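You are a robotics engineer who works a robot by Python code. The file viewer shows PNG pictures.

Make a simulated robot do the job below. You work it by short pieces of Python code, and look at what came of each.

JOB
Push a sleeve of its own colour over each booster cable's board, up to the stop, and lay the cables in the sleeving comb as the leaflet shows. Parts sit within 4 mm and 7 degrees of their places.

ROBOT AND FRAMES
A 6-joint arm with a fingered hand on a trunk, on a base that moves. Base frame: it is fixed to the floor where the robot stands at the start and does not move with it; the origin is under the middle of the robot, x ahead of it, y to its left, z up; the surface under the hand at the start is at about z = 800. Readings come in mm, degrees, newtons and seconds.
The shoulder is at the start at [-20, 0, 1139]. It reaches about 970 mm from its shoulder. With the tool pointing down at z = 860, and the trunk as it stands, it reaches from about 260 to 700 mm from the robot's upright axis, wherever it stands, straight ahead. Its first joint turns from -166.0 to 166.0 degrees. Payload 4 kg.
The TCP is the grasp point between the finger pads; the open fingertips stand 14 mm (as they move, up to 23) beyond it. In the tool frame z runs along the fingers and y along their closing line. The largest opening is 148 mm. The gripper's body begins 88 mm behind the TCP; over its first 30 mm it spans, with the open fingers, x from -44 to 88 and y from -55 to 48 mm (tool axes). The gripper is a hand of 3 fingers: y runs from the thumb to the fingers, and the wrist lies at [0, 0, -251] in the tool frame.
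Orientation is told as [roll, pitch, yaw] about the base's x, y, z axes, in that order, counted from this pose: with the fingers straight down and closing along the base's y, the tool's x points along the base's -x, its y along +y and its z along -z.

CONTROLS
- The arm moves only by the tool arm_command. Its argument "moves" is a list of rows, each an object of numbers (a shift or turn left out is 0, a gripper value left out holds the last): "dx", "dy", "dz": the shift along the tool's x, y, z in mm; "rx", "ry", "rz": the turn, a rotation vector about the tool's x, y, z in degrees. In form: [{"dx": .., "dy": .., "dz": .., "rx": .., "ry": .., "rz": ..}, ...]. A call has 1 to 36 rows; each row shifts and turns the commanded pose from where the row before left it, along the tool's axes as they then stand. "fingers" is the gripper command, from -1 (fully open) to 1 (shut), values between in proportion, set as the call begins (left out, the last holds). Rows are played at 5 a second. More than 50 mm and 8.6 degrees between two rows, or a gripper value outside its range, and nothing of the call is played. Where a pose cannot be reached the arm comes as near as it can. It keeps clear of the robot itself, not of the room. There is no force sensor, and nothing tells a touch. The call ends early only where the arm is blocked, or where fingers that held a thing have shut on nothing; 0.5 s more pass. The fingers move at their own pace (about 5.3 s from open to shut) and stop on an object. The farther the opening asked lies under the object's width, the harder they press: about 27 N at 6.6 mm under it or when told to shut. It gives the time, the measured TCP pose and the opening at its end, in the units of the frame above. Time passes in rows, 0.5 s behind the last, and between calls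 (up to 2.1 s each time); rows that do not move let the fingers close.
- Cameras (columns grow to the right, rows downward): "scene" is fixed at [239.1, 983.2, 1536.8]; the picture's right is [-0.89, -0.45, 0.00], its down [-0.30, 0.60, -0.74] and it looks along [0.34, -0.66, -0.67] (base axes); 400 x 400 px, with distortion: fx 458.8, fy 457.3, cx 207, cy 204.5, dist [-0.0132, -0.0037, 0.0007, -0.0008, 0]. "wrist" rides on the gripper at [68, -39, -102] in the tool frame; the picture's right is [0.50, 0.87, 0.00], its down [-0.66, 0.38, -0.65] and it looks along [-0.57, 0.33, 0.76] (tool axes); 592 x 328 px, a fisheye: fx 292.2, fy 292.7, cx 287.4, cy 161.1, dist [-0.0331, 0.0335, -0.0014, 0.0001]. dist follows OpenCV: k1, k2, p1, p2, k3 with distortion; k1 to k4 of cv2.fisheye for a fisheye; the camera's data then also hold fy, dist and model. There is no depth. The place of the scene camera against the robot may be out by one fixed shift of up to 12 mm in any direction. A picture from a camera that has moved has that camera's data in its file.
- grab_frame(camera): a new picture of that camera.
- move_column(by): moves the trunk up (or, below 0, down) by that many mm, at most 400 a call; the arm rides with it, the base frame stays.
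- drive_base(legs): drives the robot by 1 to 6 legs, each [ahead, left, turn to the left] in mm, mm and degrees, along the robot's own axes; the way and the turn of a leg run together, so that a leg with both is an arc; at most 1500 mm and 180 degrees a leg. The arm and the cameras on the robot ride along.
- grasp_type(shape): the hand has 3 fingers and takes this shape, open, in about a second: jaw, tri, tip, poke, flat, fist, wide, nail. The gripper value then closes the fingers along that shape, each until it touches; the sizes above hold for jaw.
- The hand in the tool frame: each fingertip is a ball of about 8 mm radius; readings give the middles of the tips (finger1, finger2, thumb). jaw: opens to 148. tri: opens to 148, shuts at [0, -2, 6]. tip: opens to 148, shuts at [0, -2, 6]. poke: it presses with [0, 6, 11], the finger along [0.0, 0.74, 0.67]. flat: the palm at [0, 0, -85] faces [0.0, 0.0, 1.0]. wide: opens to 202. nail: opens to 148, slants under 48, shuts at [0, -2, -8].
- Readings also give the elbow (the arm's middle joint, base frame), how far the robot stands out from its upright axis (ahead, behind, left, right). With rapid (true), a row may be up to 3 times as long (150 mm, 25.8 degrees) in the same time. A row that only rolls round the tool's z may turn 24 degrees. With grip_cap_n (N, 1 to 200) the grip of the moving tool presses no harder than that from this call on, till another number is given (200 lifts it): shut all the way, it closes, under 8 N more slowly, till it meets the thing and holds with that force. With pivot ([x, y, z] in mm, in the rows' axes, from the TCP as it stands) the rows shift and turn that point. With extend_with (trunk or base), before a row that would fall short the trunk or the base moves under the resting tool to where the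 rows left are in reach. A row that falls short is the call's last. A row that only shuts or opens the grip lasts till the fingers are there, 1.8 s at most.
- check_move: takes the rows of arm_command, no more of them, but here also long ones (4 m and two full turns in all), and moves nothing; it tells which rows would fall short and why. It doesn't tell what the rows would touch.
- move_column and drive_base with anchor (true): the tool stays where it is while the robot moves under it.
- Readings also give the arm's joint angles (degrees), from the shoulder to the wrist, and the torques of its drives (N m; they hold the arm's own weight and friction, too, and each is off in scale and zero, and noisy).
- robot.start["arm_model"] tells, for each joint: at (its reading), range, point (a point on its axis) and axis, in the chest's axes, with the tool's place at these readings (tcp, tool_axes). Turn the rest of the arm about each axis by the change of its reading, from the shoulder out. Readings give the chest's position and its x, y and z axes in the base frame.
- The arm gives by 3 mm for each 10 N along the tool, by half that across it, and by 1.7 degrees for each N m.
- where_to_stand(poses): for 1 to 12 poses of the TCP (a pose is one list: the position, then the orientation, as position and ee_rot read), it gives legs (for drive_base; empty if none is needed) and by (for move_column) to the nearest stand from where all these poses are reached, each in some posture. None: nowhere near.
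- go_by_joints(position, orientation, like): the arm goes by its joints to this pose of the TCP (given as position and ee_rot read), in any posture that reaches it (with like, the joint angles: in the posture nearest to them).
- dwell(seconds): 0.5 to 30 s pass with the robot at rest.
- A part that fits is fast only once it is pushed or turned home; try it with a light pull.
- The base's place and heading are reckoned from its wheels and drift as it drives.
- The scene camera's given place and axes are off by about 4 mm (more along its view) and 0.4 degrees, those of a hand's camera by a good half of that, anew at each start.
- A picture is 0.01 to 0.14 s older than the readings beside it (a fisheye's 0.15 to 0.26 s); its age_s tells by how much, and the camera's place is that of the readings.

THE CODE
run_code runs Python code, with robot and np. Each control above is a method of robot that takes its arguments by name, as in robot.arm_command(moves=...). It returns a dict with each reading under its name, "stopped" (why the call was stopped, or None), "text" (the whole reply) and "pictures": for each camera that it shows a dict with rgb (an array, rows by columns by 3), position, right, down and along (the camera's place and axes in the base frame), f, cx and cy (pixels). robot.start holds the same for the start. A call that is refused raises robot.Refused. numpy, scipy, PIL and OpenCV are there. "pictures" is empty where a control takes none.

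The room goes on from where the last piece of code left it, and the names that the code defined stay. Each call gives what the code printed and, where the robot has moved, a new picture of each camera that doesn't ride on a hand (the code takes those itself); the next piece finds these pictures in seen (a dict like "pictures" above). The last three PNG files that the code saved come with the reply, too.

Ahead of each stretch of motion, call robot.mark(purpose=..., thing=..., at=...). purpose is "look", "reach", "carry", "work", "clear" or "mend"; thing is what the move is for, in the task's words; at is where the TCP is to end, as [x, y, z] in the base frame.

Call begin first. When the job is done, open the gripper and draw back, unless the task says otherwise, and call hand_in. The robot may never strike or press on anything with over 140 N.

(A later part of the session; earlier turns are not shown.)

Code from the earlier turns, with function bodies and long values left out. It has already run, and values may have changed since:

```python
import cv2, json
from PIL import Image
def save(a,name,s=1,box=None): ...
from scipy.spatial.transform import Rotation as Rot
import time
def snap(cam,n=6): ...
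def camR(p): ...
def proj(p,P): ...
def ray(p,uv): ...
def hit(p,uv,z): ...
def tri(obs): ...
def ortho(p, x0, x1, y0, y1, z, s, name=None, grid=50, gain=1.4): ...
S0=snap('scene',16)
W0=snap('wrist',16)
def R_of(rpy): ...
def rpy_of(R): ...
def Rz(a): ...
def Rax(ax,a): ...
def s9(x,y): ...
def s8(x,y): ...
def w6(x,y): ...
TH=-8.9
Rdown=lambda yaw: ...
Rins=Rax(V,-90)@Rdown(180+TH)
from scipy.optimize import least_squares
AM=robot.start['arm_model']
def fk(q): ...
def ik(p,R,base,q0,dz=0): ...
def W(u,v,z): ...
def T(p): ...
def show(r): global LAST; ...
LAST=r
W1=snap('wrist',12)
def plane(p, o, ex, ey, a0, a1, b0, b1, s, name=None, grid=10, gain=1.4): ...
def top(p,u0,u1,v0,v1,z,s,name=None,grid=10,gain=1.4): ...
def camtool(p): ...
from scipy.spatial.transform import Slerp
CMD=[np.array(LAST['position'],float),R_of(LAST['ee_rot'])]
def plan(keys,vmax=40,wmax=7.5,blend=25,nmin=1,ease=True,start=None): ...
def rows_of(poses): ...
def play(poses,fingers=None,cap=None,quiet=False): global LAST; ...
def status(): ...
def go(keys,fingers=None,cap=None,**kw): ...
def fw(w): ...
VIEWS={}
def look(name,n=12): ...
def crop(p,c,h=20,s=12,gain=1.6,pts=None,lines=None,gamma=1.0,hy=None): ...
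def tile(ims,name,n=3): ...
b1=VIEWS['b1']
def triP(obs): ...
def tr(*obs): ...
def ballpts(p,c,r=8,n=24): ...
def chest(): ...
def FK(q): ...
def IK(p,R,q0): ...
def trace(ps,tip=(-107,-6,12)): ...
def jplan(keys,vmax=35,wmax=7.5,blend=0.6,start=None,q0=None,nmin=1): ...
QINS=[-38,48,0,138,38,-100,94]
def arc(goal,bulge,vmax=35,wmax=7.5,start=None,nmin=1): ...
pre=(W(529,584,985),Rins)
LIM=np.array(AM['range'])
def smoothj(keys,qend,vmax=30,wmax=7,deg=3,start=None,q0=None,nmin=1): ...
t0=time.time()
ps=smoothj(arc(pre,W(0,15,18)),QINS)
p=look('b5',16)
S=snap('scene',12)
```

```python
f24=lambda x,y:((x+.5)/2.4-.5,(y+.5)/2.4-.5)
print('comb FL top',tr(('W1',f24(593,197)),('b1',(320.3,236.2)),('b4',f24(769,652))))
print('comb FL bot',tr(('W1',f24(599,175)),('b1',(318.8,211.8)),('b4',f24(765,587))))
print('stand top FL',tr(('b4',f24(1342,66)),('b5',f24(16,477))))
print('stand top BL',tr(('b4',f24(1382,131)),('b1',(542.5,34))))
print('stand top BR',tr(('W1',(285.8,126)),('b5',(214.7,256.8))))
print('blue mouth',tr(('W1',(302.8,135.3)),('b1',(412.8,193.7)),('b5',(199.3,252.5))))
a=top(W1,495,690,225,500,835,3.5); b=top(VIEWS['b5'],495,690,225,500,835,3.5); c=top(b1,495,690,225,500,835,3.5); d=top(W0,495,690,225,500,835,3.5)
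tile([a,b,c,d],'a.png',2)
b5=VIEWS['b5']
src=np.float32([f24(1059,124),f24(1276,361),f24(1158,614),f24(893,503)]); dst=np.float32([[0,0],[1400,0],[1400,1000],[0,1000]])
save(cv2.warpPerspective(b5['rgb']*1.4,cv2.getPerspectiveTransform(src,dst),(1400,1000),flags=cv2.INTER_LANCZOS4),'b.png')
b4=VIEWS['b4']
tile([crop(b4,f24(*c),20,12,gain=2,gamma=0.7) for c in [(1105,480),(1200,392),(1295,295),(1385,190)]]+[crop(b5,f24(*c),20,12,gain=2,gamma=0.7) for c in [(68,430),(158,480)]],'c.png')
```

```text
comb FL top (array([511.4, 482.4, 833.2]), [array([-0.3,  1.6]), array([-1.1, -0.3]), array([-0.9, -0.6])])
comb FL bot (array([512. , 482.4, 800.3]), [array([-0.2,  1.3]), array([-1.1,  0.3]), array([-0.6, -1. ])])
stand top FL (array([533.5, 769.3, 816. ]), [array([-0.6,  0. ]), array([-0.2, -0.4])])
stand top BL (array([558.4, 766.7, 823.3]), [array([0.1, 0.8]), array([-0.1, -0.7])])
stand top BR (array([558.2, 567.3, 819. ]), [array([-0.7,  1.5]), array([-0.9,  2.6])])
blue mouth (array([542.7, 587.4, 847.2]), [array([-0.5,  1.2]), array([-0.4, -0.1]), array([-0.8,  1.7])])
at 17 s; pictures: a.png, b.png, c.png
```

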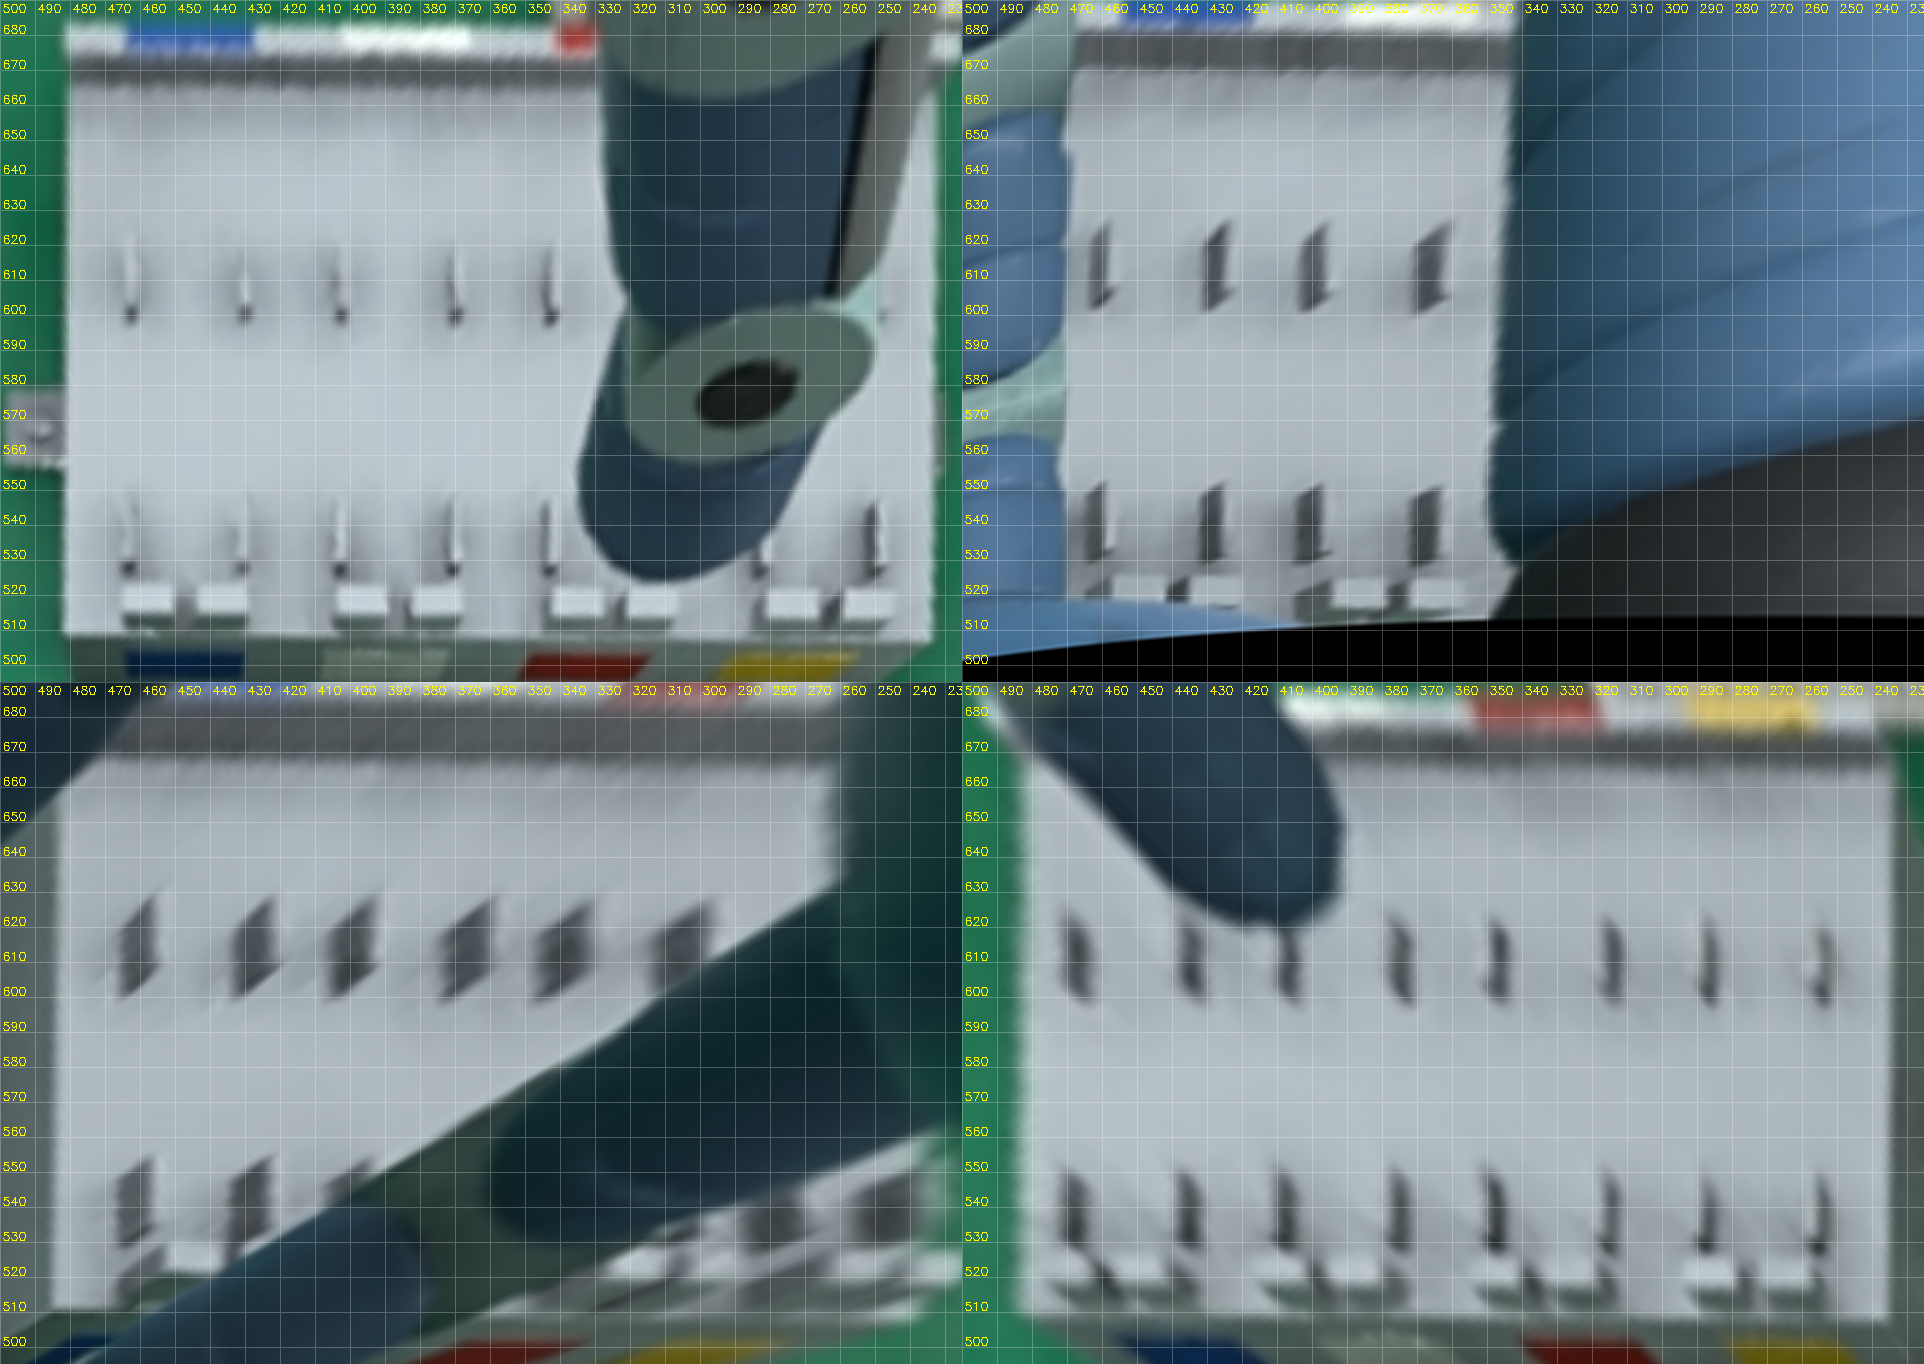

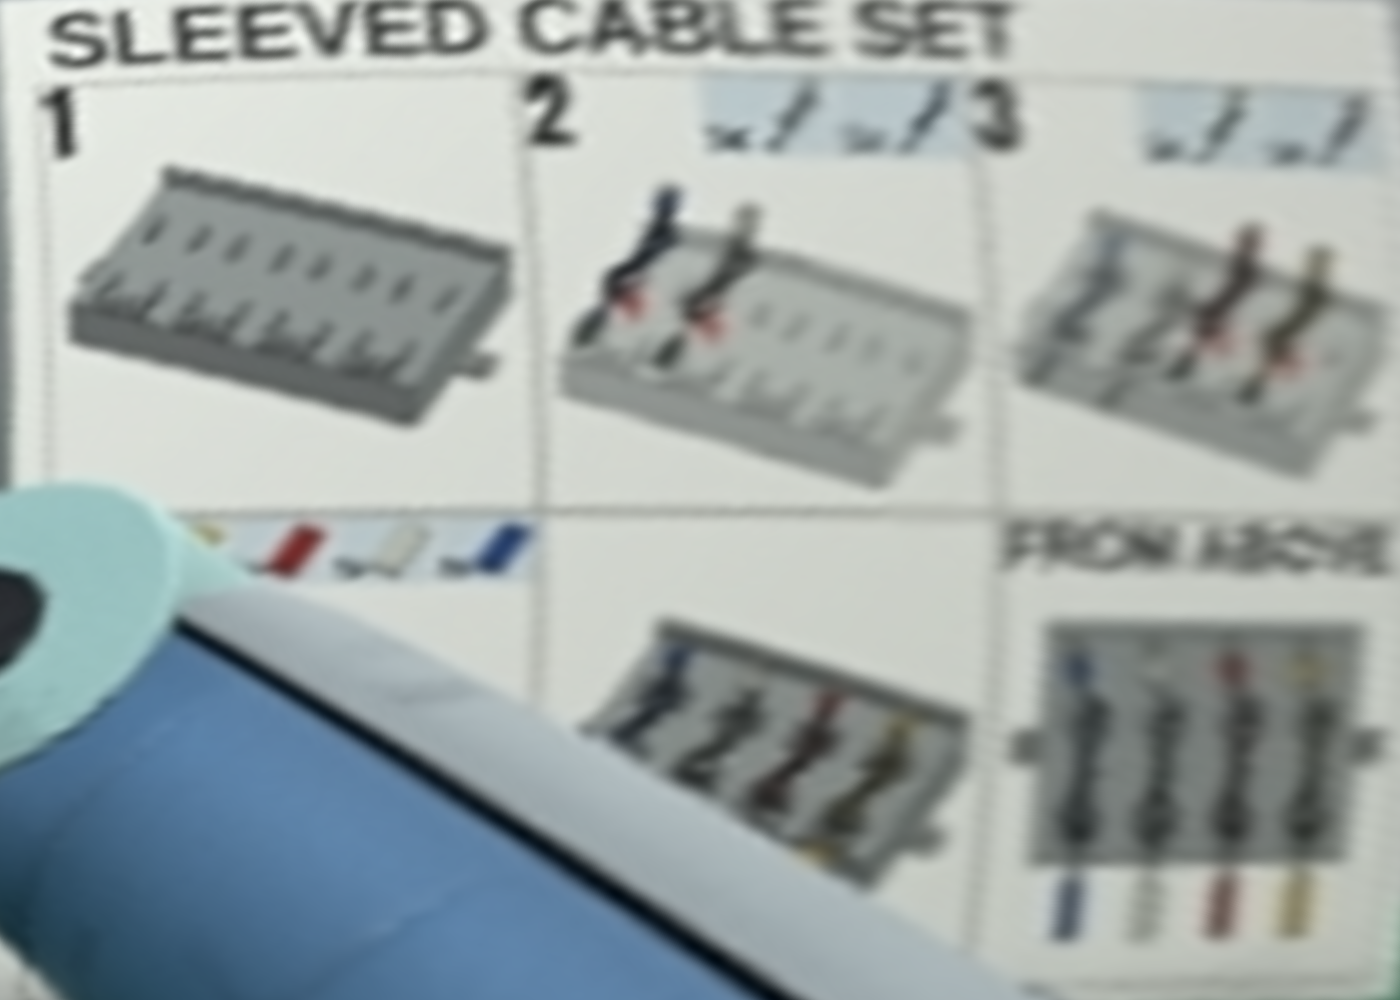

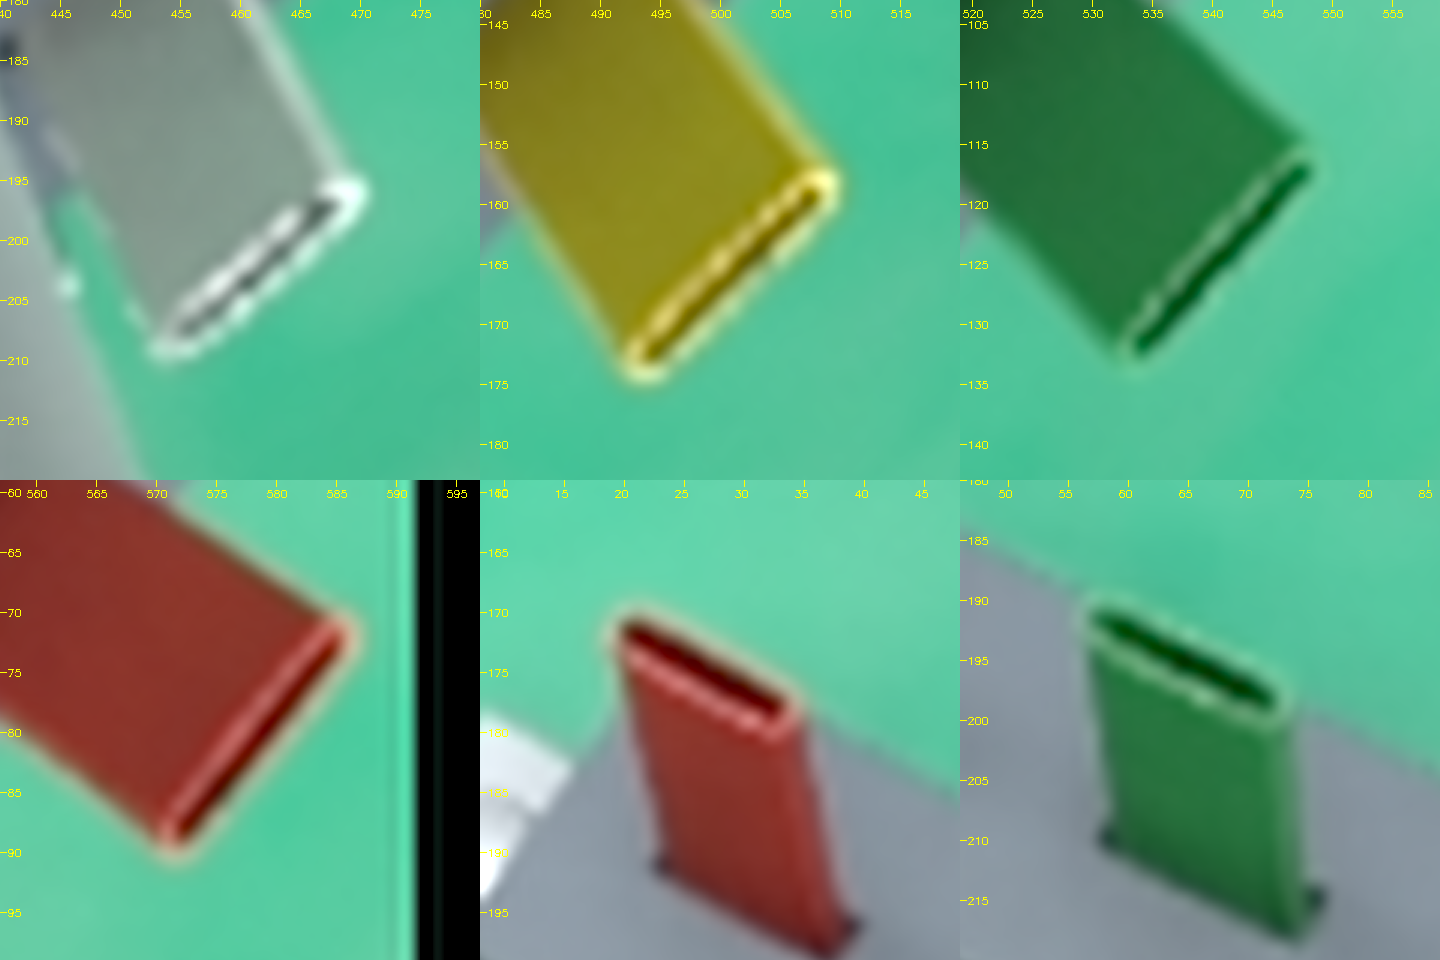

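```python
np.set_printoptions(precision=2)
def mk(polys):
    m=np.zeros((328,592),np.uint8)
    for P in polys: cv2.fillPoly(m,[np.round(np.array(P)/2.4).astype(np.int32)],1)
    m[:3]=1;m[-3:]=1;m[:,:3]=1;m[:,-3:]=1
    return cv2.dilate(m,np.ones((5,5),np.uint8))
palm=[(490,787),(560,760),(700,748),(950,787)]; corner=[(1375,0),(1421,0),(1421,100)]
MASK={'closed':mk([[(228,787),(228,700),(283,370),(300,300),(370,283),(410,292),(500,255),(590,228),(660,250),(690,280),(760,250),(855,240),(935,308),(1025,315),(1035,385),(1140,680),(1180,787),(955,787),(940,720),(895,440),(790,370),(750,375),(755,787),(635,787),(645,420),(550,400),(432,440),(440,787)],palm,corner,[(530,400),(640,320),(690,130),(760,0),(870,0),(845,150),(700,310),(650,450),(590,490),(520,595),(465,578),(540,470)]]),
'half':mk([[(205,787),(200,450),(215,300),(290,272),(420,240),(520,192),(580,235),(530,300),(490,365),(355,420),(420,715),(440,787)],[(965,787),(980,700),(1010,400),(915,312),(808,270),(820,200),(985,192),(1075,275),(1160,295),(1180,400),(1178,787)],[(642,787),(650,420),(695,408),(742,430),(748,787)],palm,corner]),
'open':mk([[(225,787),(155,400),(155,300),(215,160),(290,97),(348,140),(310,230),(305,370),(410,700),(440,787)],[(958,787),(1000,670),(1095,370),(1075,220),(1040,140),(1090,97),(1175,165),(1243,320),(1215,600),(1170,787)],[(645,787),(655,550),(695,538),(732,555),(742,787)],palm,corner])}
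for k,m in dict(W0='open',W1='open',b1='half',b2='half',b3='closed',b4='closed',b5='closed').items(): VIEWS[k]['mask']=MASK[m]
S0['mask']=np.zeros((400,400),np.uint8)
G=dict(z0=800.,su=542.5,sv=667.5,sy=0.,sl=100.,sw=15.,sh=18.5,tl=22.,tw=12.,tt=2.,cu=511.5,cv=360.5,cy=0.,cw=122.,ch=33.,cd=157.,wt=6.,wh=12.,ctu=80.)
def frame(u,v,yaw,z): return W(u,v,z),Rz(TH+yaw)
def boxes(g):
    S=frame(g['su'],g['sv'],g['sy'],g['z0']); C=frame(g['cu'],g['cv'],g['cy'],g['z0'])
    B=[(S,[-g['sw'],-g['sl'],0],[g['sw'],g['sl'],g['sh']],1),
       (S,[-g['tw'],-g['sl']-g['tl'],0],[g['tw'],g['sl']+g['tl'],g['tt']],2),
       (C,[0,-g['cw'],0],[g['cd']+g['wt'],g['cw'],g['ch']],1),
       (C,[g['cd'],-g['cw'],g['ch']],[g['cd']+g['wt'],g['cw'],g['ch']+g['wh']],1),
       (C,[g['ctu']-g['tw'],-g['cw']-g['tl'],0],[g['ctu']+g['tw'],g['cw']+g['tl'],g['tt']],2)]
    for i in range(5): B.append((S,[-5,-80+40*i-11,10],[5,-80+40*i+11,51],0))
    for i in range(4): B.append((C,[0.5,(i-1.5)*61-19,g['ch']],[10,(i-1.5)*61+19,g['ch']+14],0))
    return B
EDG=[(a,a|(1<<k)) for a in range(8) for k in range(3) if not a&(1<<k)]
CB=np.array([[(a>>k)&1 for k in range(3)] for a in range(8)])
def corners(B): return np.array([b[0][0]+(np.array(b[1])+CB*(np.array(b[2])-b[1]))@b[0][1].T for b in B])
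def visible(B,P,c):
    ok=np.ones(len(P),bool)
    for (o,R),lo,hi,_ in B:
        a=(P-o)@R; d=(c-P)@R; d=np.where(np.abs(d)<1e-9,1e-9,d)
        t1=(np.array(lo)+.05-a)/d; t2=(np.array(hi)-.05-a)/d
        tn=np.minimum(t1,t2).max(1); tf=np.maximum(t1,t2).min(1)
        ok&=~((tn<tf)&(tf>0))
    return ok
def edge_meas(img,uv,nrm,rng):
    ts=np.arange(-rng-1,rng+1.01,0.125)
    X=(uv[:,None,:]+ts[None,:,None]*nrm[:,None,:]).astype(np.float32); tg=np.stack([-nrm[:,1],nrm[:,0]],1)[:,None,:].astype(np.float32)
    from scipy.ndimage import gaussian_filter1d as gf
    pr=sum(cv2.remap(img,(X+k*tg)[...,0],(X+k*tg)[...,1],cv2.INTER_CUBIC) for k in(-1,0,1))/3
    gr=np.linalg.norm(gf(pr,4,axis=1,order=1,mode='nearest'),axis=2)*8
    gi=gr[:,8:-8]; i=gi.argmax(1); ok=(i>0)&(i<gi.shape[1]-1)
    return ts[8:-8][i],gi.max(1)*ok
def gather(p,B,rng,step=3):
    C=corners(B); out=[]
    for bi,b in enumerate(B):
        if not b[3]: continue
        for a,c in EDG:
            if b[3]==2 and not(a&4): continue
            L=np.linalg.norm(C[bi,a]-C[bi,c])
            if L<10: continue
            t=np.arange(2.5,L-2.4,step)/L; P=C[bi,a]+t[:,None]*(C[bi,c]-C[bi,a])
            uv=proj(p,P); d=proj(p,P+(C[bi,c]-C[bi,a])/L*0.1)-uv; d/=np.linalg.norm(d,axis=1)[:,None]; n=np.stack([-d[:,1],d[:,0]],1)
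            h,w=p['mask'].shape; ok=(uv[:,0]>3)&(uv[:,0]<w-4)&(uv[:,1]>3)&(uv[:,1]<h-4)&((P-p['position'])@p['along']>10)
            ok&=visible(B,P,p['position']); ii=np.where(ok)[0]; ii=ii[p['mask'][uv[ii,1].round().astype(int),uv[ii,0].round().astype(int)]==0]
            if not len(ii): continue
            off,st=edge_meas(p['rgb'].astype(np.float32),uv[ii],n[ii],rng)
            for j,o,s in zip(ii,off,st):
                if s>11: out.append((bi,a,c,t[j],*(uv[j]+o*n[j]),*n[j]))
    return np.array(out).reshape(-1,8)
def orth(M):
    u,s,vt=np.linalg.svd(M); return u@vt
def adj(p,x):
    # shift (cam axes, mm) and turn (cam axes, deg)
    R=orth(camR(p)).T; q=dict(p); q['position']=p['position']+R@x[:3]; R2=R@Rot.from_rotvec(np.radians(x[3:6])).as_matrix()
    q['right'],q['down'],q['along']=R2.T; return q
def eres(p,C,M):
    if not len(M): return np.zeros(0)
    bi,a,c=M[:,:3].astype(int).T; P=C[bi,a]+M[:,3:4]*(C[bi,c]-C[bi,a])
    return ((proj(p,P)-M[:,4:6])*M[:,6:8]).sum(1)
def rob(r,s=0.35): return np.sign(r)*s*np.sqrt(np.log1p((r/s)**2))
EXT=np.zeros(6); DV={}; VIEWS['S0']=S0
SIG={'W0':np.r_[[6]*3,[.8]*3],'S0':np.r_[[12]*3,[.8]*3]}
def cam(k): return adj(VIEWS[k],DV.get(k,np.zeros(6))+(0 if k=='S0' else EXT))
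def BA(names,rngs=(4,3,2,1.5)):
    global EXT
    gk=list(G)
    for rng in rngs:
        B=boxes(G); MS={k:gather(cam(k),B,rng) for k in names}; g0=np.array([G[k] for k in gk])
        def f(x):
            C=corners(boxes(dict(zip(gk,x)))[:5]); e=x[len(gk):len(gk)+6]; o=[(x[:len(gk)]-g0)/3,e/np.r_[[2.5]*3,[.25]*3]]
            for i,k in enumerate(names):
                d=x[len(gk)+6+6*i:][:6]; o+=[d/SIG.get(k,np.r_[[.5]*3,[.06]*3]),rob(eres(adj(VIEWS[k],d+(0 if k=='S0' else e)),C,MS[k]),rng/5)/0.5]
            return np.concatenate(o)
        x=least_squares(f,np.concatenate([g0,EXT]+[DV.get(k,np.zeros(6)) for k in names]),max_nfev=15).x
        G.update(zip(gk,x)); EXT=x[len(gk):len(gk)+6]
        for i,k in enumerate(names): DV[k]=x[len(gk)+6+6*i:][:6]
    C=corners(boxes(G)); print({k:round(float(v),2) for k,v in G.items()}); print('EXT',EXT)
    for k in names: print(k,DV[k],len(MS[k]),np.median(np.abs(eres(cam(k),C,MS[k]))).round(2))
def initpose(k,pts):
    f=lambda x: np.concatenate([proj(adj(VIEWS[k],x),P)-uv for P,uv in pts]+[x/SIG[k]*0.5])
    DV[k]=least_squares(f,np.zeros(6)).x
initpose('S0',[(W(511.5,482.5,833),s9(595,852)),(W(511.5,238.5,833),s9(1160,310)),(W(542.5,556.5,803),s8(793,140)),(W(542.5,778.5,803),s8(140,766)),(W(668.5,482.5,833),s9(95,585))])
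initpose('W0',[(W(511.5,482.5,833),w6(955,1046)),(W(511.5,238.5,833),w6(328,672)),(W(542.5,556.5,803),w6(1008,1093)),(W(393.4,555.2,806),w6(1323,880))])
t0=time.time(); BA(['S0','W0','W1','b1','b2','b3','b4','b5']); print(time.time()-t0)
def overlay(k,name,s=2.4):
    p=cam(k); im=cv2.resize(np.clip(p['rgb']*1.4,0,255).astype(np.uint8),None,fx=s,fy=s,interpolation=cv2.INTER_CUBIC); B=boxes(G); M=gather(p,B,2); r=eres(p,corners(B),M)
    for m,e in zip(M,r):
        q=(m[4:6]+e*m[6:8]+.5)*s-.5; cv2.circle(im,(int(round(q[0])),int(round(q[1]))),1,(255,255,0) if abs(e)<.5 else (255,0,0),-1)
    Image.fromarray(im).save(name)
overlay('b5','a.png'); overlay('b1','b.png'); overlay('S0','c.png',3)
```

```text
{'z0': 800.78, 'su': 543.88, 'sv': 666.82, 'sy': -0.78, 'sl': 99.56, 'sw': 15.9, 'sh': 20.95, 'tl': 22.0, 'tw': 11.96, 'tt': 2.67, 'cu': 509.95, 'cv': 358.13, 'cy': -0.75, 'cw': 124.56, 'ch': 33.45, 'cd': 159.4, 'wt': 0.02, 'wh': 9.87, 'ctu': 79.59}
EXT [ 0.07  1.02  0.46 -0.02 -0.09  0.07]
S0 [-41.79 -10.05  28.36  -0.13   2.1   -0.41] 727 0.18
W0 [-0.03 -2.72 -1.38 -0.15 -0.21 -0.01] 586 0.17
W1 [-0.32  0.69  0.4  -0.07 -0.03  0.21] 568 0.24
b1 [-0.16 -0.25 -0.33 -0.03  0.03 -0.08] 625 0.08
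b2 [-0.15  0.55  0.27 -0.04 -0.02  0.01] 152 0.11
b3 [-0.2  -0.42  0.35 -0.02 -0.01 -0.02] 129 0.1
b4 [ 0.43 -0.48  0.53  0.07  0.01  0.03] 281 0.09
b5 [ 0.39 -0.03 -1.19  0.09  0.02 -0.14] 240 0.11
5.827515602111816
at 17 s; pictures: a.png, b.png, c.png
```

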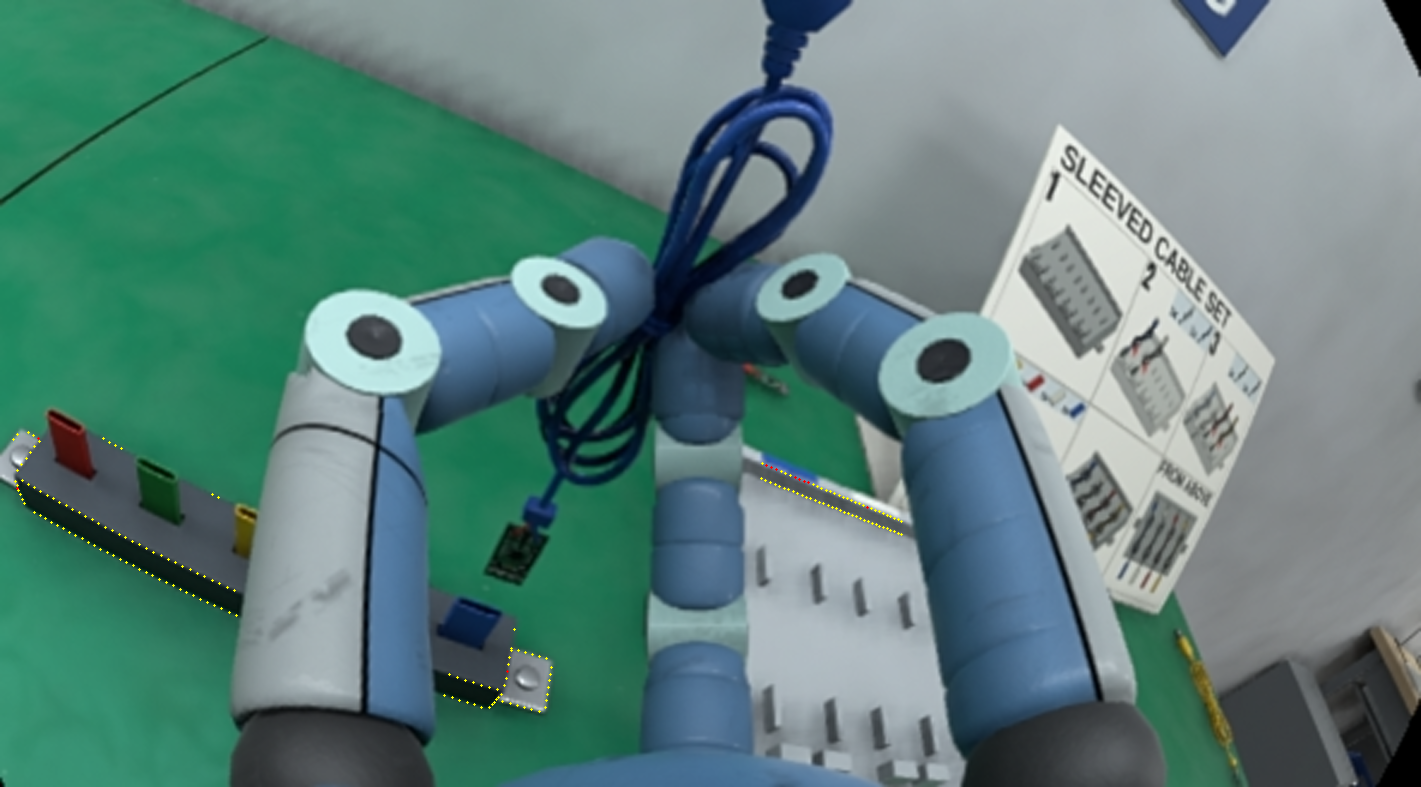

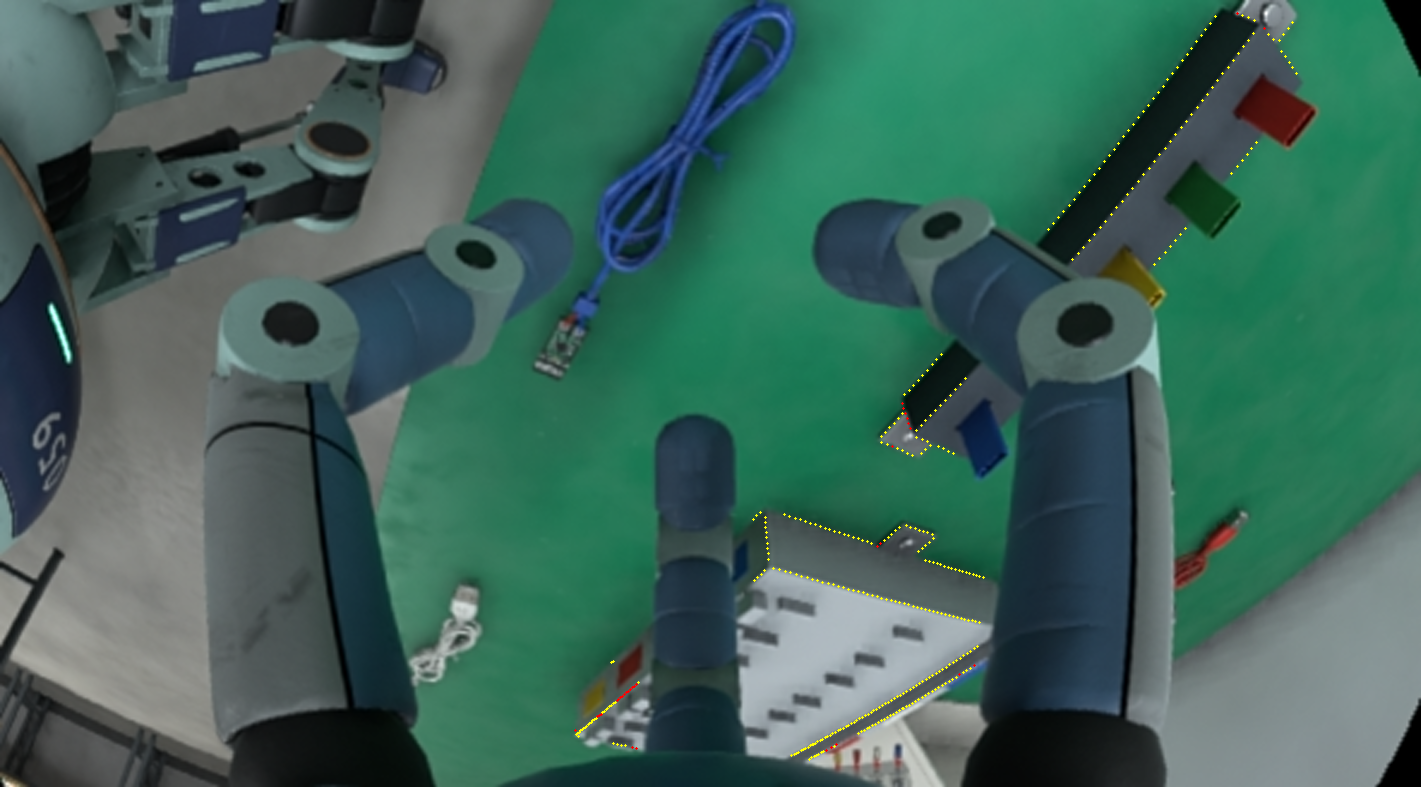

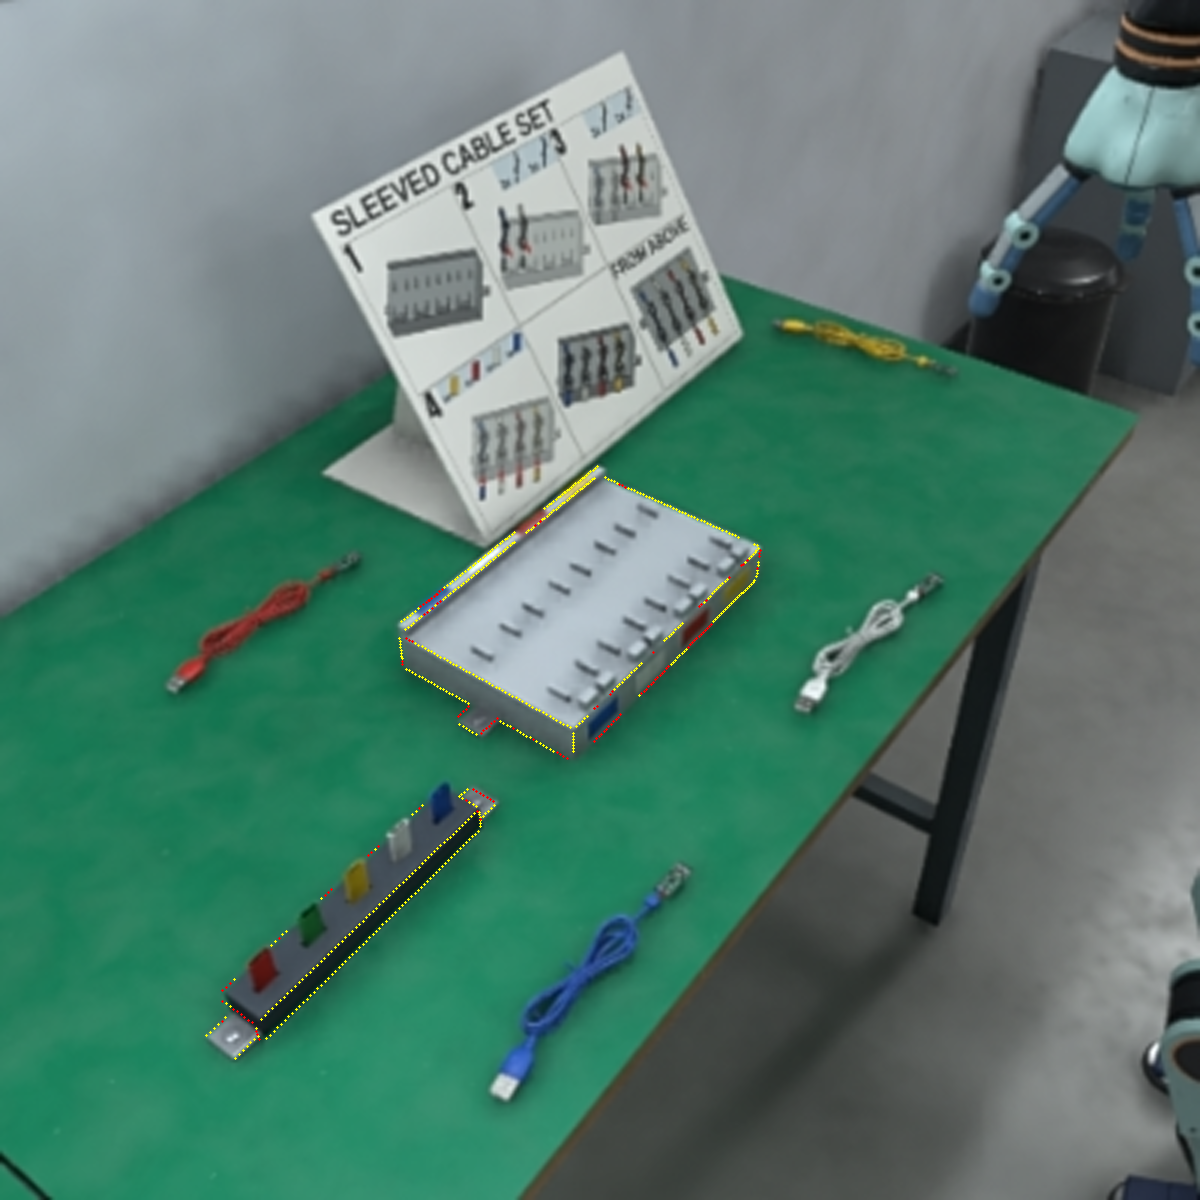

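```python
_gather=gather
def gather(p,B,rng,step=3):
    q=dict(p); 
    M=_gather(q,B,rng,step)
    if not len(M): return M
    bi,a,c=M[:,:3].astype(int).T
    bad=((bi==3)|(bi==2))&((a&1)==1)&((c&1)==1)
    return M[~bad]
G.update(wt=6.); SIG['S0']=np.r_[[4]*3,[.2]*3]
initpose('S0',[(W(511.5,482.5,834),s9(595,852)),(W(508.5,234,834),s9(1160,310)),(W(542.5,556.5,804),s8(793,140)),(W(545.3,777.5,804),s8(140,766)),(W(671,480.5,834),s9(95,585))])
print(DV['S0'])
_rob=rob
def rob(r,s=0.35): return _rob(r,s)*0.5
BA(['S0','W0','W1','b1','b2','b3','b4','b5'],(3,2,2))
overlay('S0','c.png',3); overlay('W1','a.png')
```

```text
[-4.43 -7.14  8.99  0.12 -0.07  0.43]
{'z0': 800.39, 'su': 543.56, 'sv': 666.61, 'sy': -0.57, 'sl': 99.42, 'sw': 15.89, 'sh': 20.95, 'tl': 22.0, 'tw': 12.06, 'tt': 2.55, 'cu': 510.87, 'cv': 357.11, 'cy': -0.53, 'cw': 125.08, 'ch': 33.53, 'cd': 158.2, 'wt': 6.02, 'wh': 9.69, 'ctu': 79.66}
EXT [ 0.14  1.17  0.65 -0.02 -0.18 -0.13]
S0 [-4.46 -9.4   7.64 -0.   -0.03  0.39] 613 0.12
W0 [-5.14 -1.53 -2.21  0.05  0.31  0.22] 540 0.12
W1 [-0.    0.53 -0.01 -0.05 -0.    0.08] 564 0.13
b1 [-0.03 -0.13 -0.19 -0.02  0.02 -0.05] 428 0.12
b2 [-0.24  0.39 -0.02 -0.03 -0.01  0.02] 147 0.13
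b3 [-0.26 -0.39  0.25  0.   -0.01 -0.02] 125 0.12
b4 [ 0.39 -0.37  0.48  0.07  0.    0.02] 230 0.12
b5 [ 0.18  0.03 -0.47  0.03 -0.01 -0.06] 202 0.13
at 17 s; pictures: c.png, a.png
```

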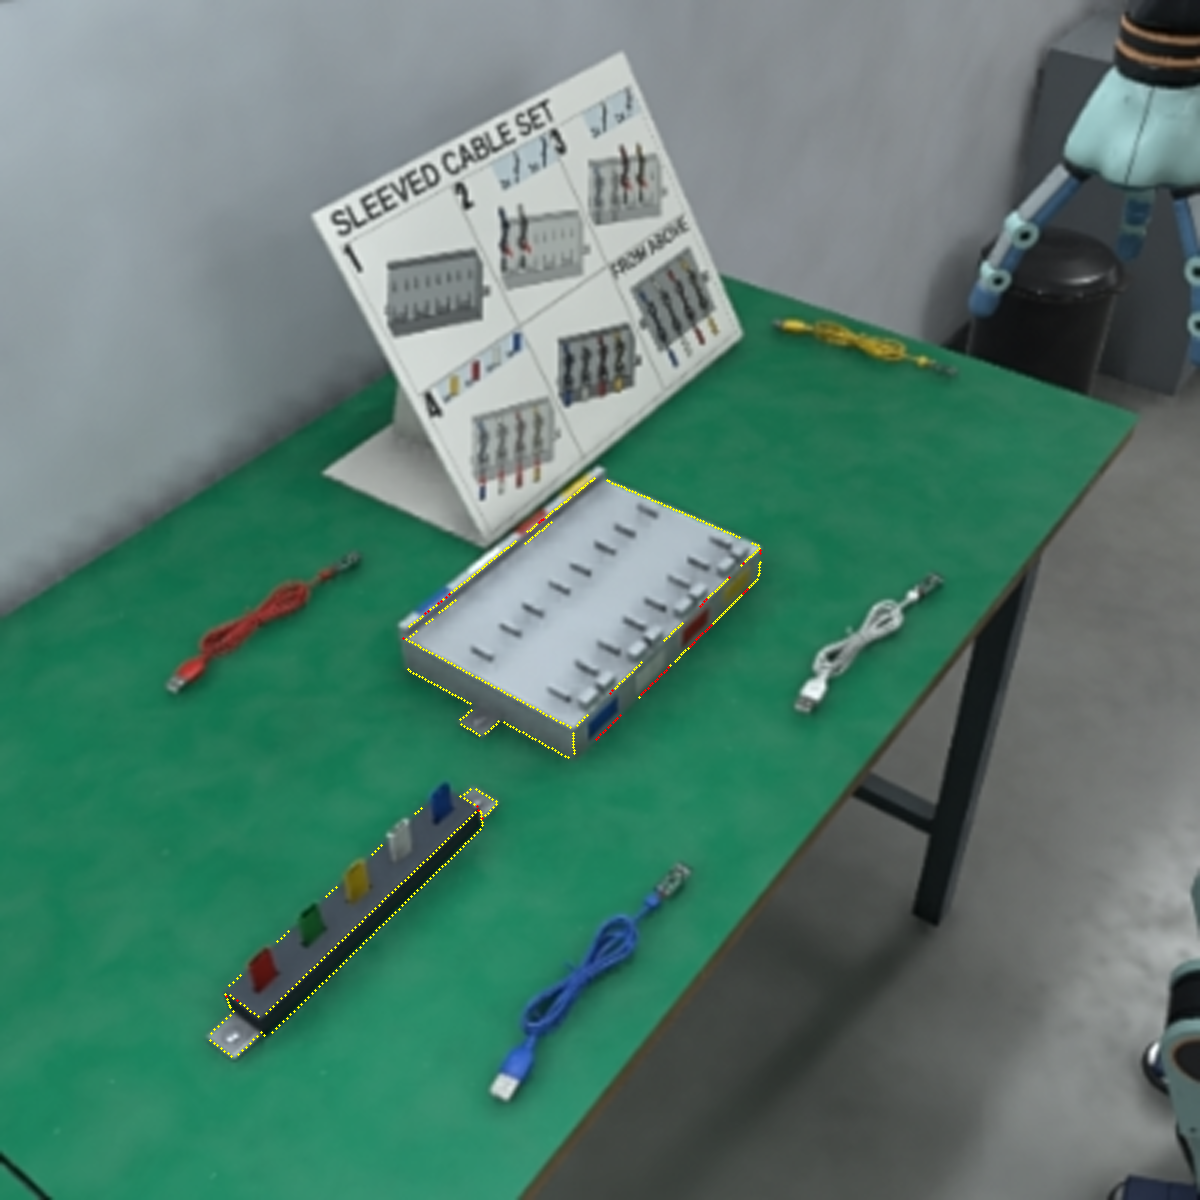

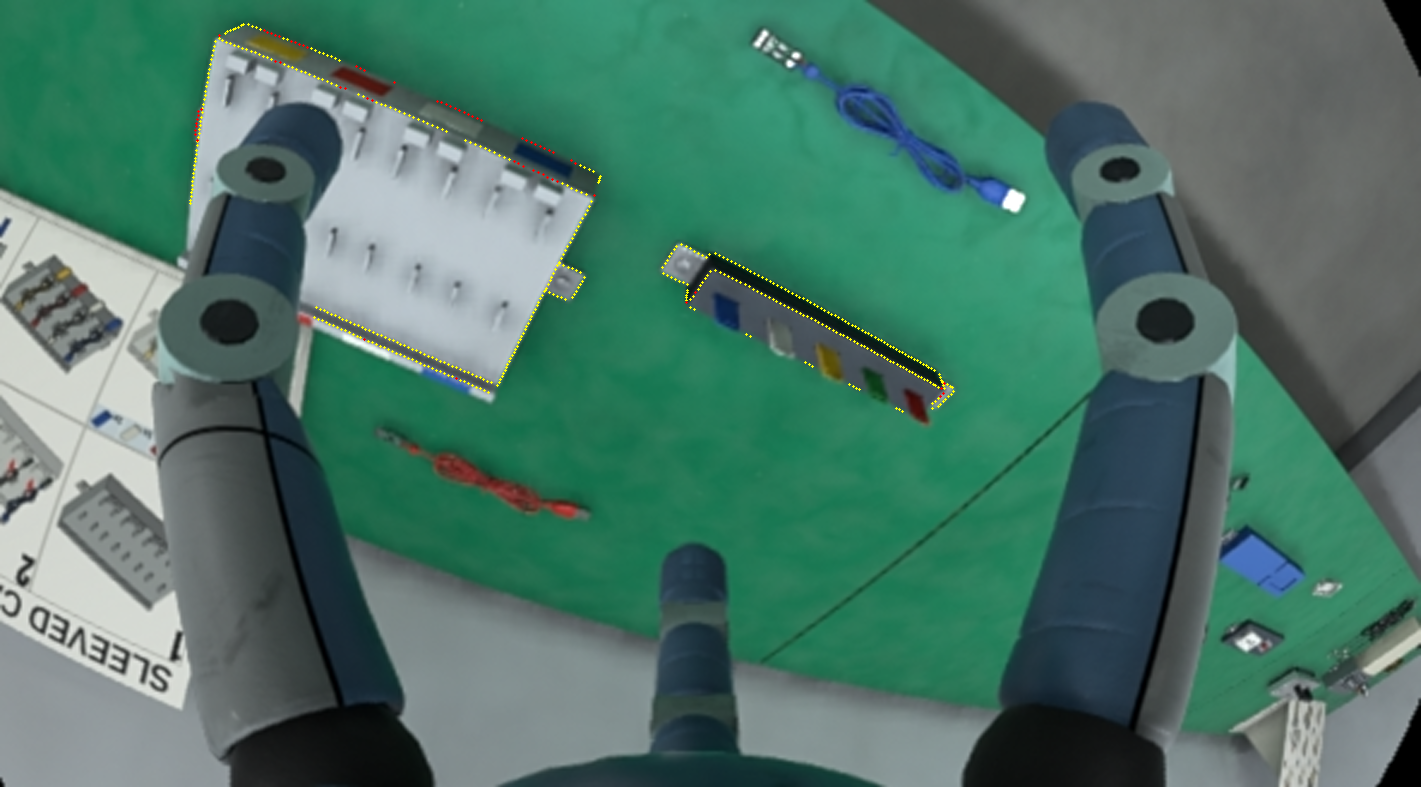

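```python
def tr(*obs):
    X,e=tri([(cam(k),uv) for k,uv in obs]); return T(X).round(2),e
print('blue mouth',tr(('W1',(302.8,135.3)),('b1',(412.8,193.7)),('b5',(199.3,252.5))))
print('red mouth',tr(('W1',(383.3,174.8)),('b1',(540.7,52.7)),('b4',(579,80.3)),('b5',(26.6,174.8))))
print('green mouth',tr(('b4',(540.7,124.7)),('b5',(64.8,194.7))))
print('pad1',tr(('W1',(331.2,22.7)),('b1',(234.7,135.2)),('b2',(210,218))))
print('pad2',tr(('W1',(328.7,26.0)),('b1',(240.8,137.5)),('b2',(218.5,221))))
print('endpad',tr(('W1',(316.7,15.7)),('b1',(228.2,153.3)),('b2',(204.8,234.7))))
print('c1',tr(('b1',(221.2,153.0)),('b2',(195.3,234))),'\nc2',tr(('b1',(232.8,158)),('b2',(211.2,239.8))),'\nc3',tr(('b1',(245.4,136.5)),('b2',(224.2,218.7))),'\nc4',tr(('b1',(233.3,131)),('b2',(207.7,212.8))))
def scam(S):
    q=cam('S0'); q['rgb']=S['rgb']; return q
ims=[top(cam(k),375,420,510,730,804,6,gain=1.7) for k in ('W1','b1','b2','b3','S0')]
tile(ims,'a.png',1)
S=scam(b5['S'])
tile([crop(S,(146,258),18,20,gain=2,gamma=.7),crop(S,(130,188),18,20,gain=1.5,gamma=.7)],'b.png',2)
tile([crop(cam(k),(305,75),55,5,hy=75,gain=2,gamma=.7) for k in ('b2','b3','b5')],'c.png',3)
```

```text
blue mouth (array([542.68, 586.85, 848.05]), [array([ 0.1, -0.2]), array([0.3, 0. ]), array([ 0.2, -0.1])])
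red mouth (array([544.42, 746.28, 847.61]), [array([ 0. , -0.2]), array([ 1. , -0.1]), array([-0.7,  0.3]), array([0. , 0.1])])
green mouth (array([544.43, 706.57, 847.44]), [array([-0.1,  0. ]), array([-0. , -0.1])])
pad1 (array([391.13, 542.54, 805.77]), [array([-0.1,  0.1]), array([ 0.1, -0. ]), array([-0.3, -0.1])])
pad2 (array([396.97, 542.31, 805.58]), [array([-0.1,  0.2]), array([0.1, 0.2]), array([-0.5, -0.3])])
endpad (array([392.88, 521.03, 805.87]), [array([-0.1,  0.1]), array([ 0.2, -0.3]), array([-0.5,  0.1])])
c1 (array([386.85, 517.56, 805.38]), [array([-0., -0.]), array([0., 0.])]) 
c2 (array([398.87, 517.14, 805.65]), [array([0.2, 0.1]), array([-0.3, -0.1])]) 
c3 (array([400.45, 543.78, 803.54]), [array([0., 0.]), array([-0.1, -0. ])]) 
c4 (array([388.69, 544.94, 804.14]), [array([0.1, 0. ]), array([-0.1, -0. ])])
at 17 s; pictures: a.png, b.png, c.png
```

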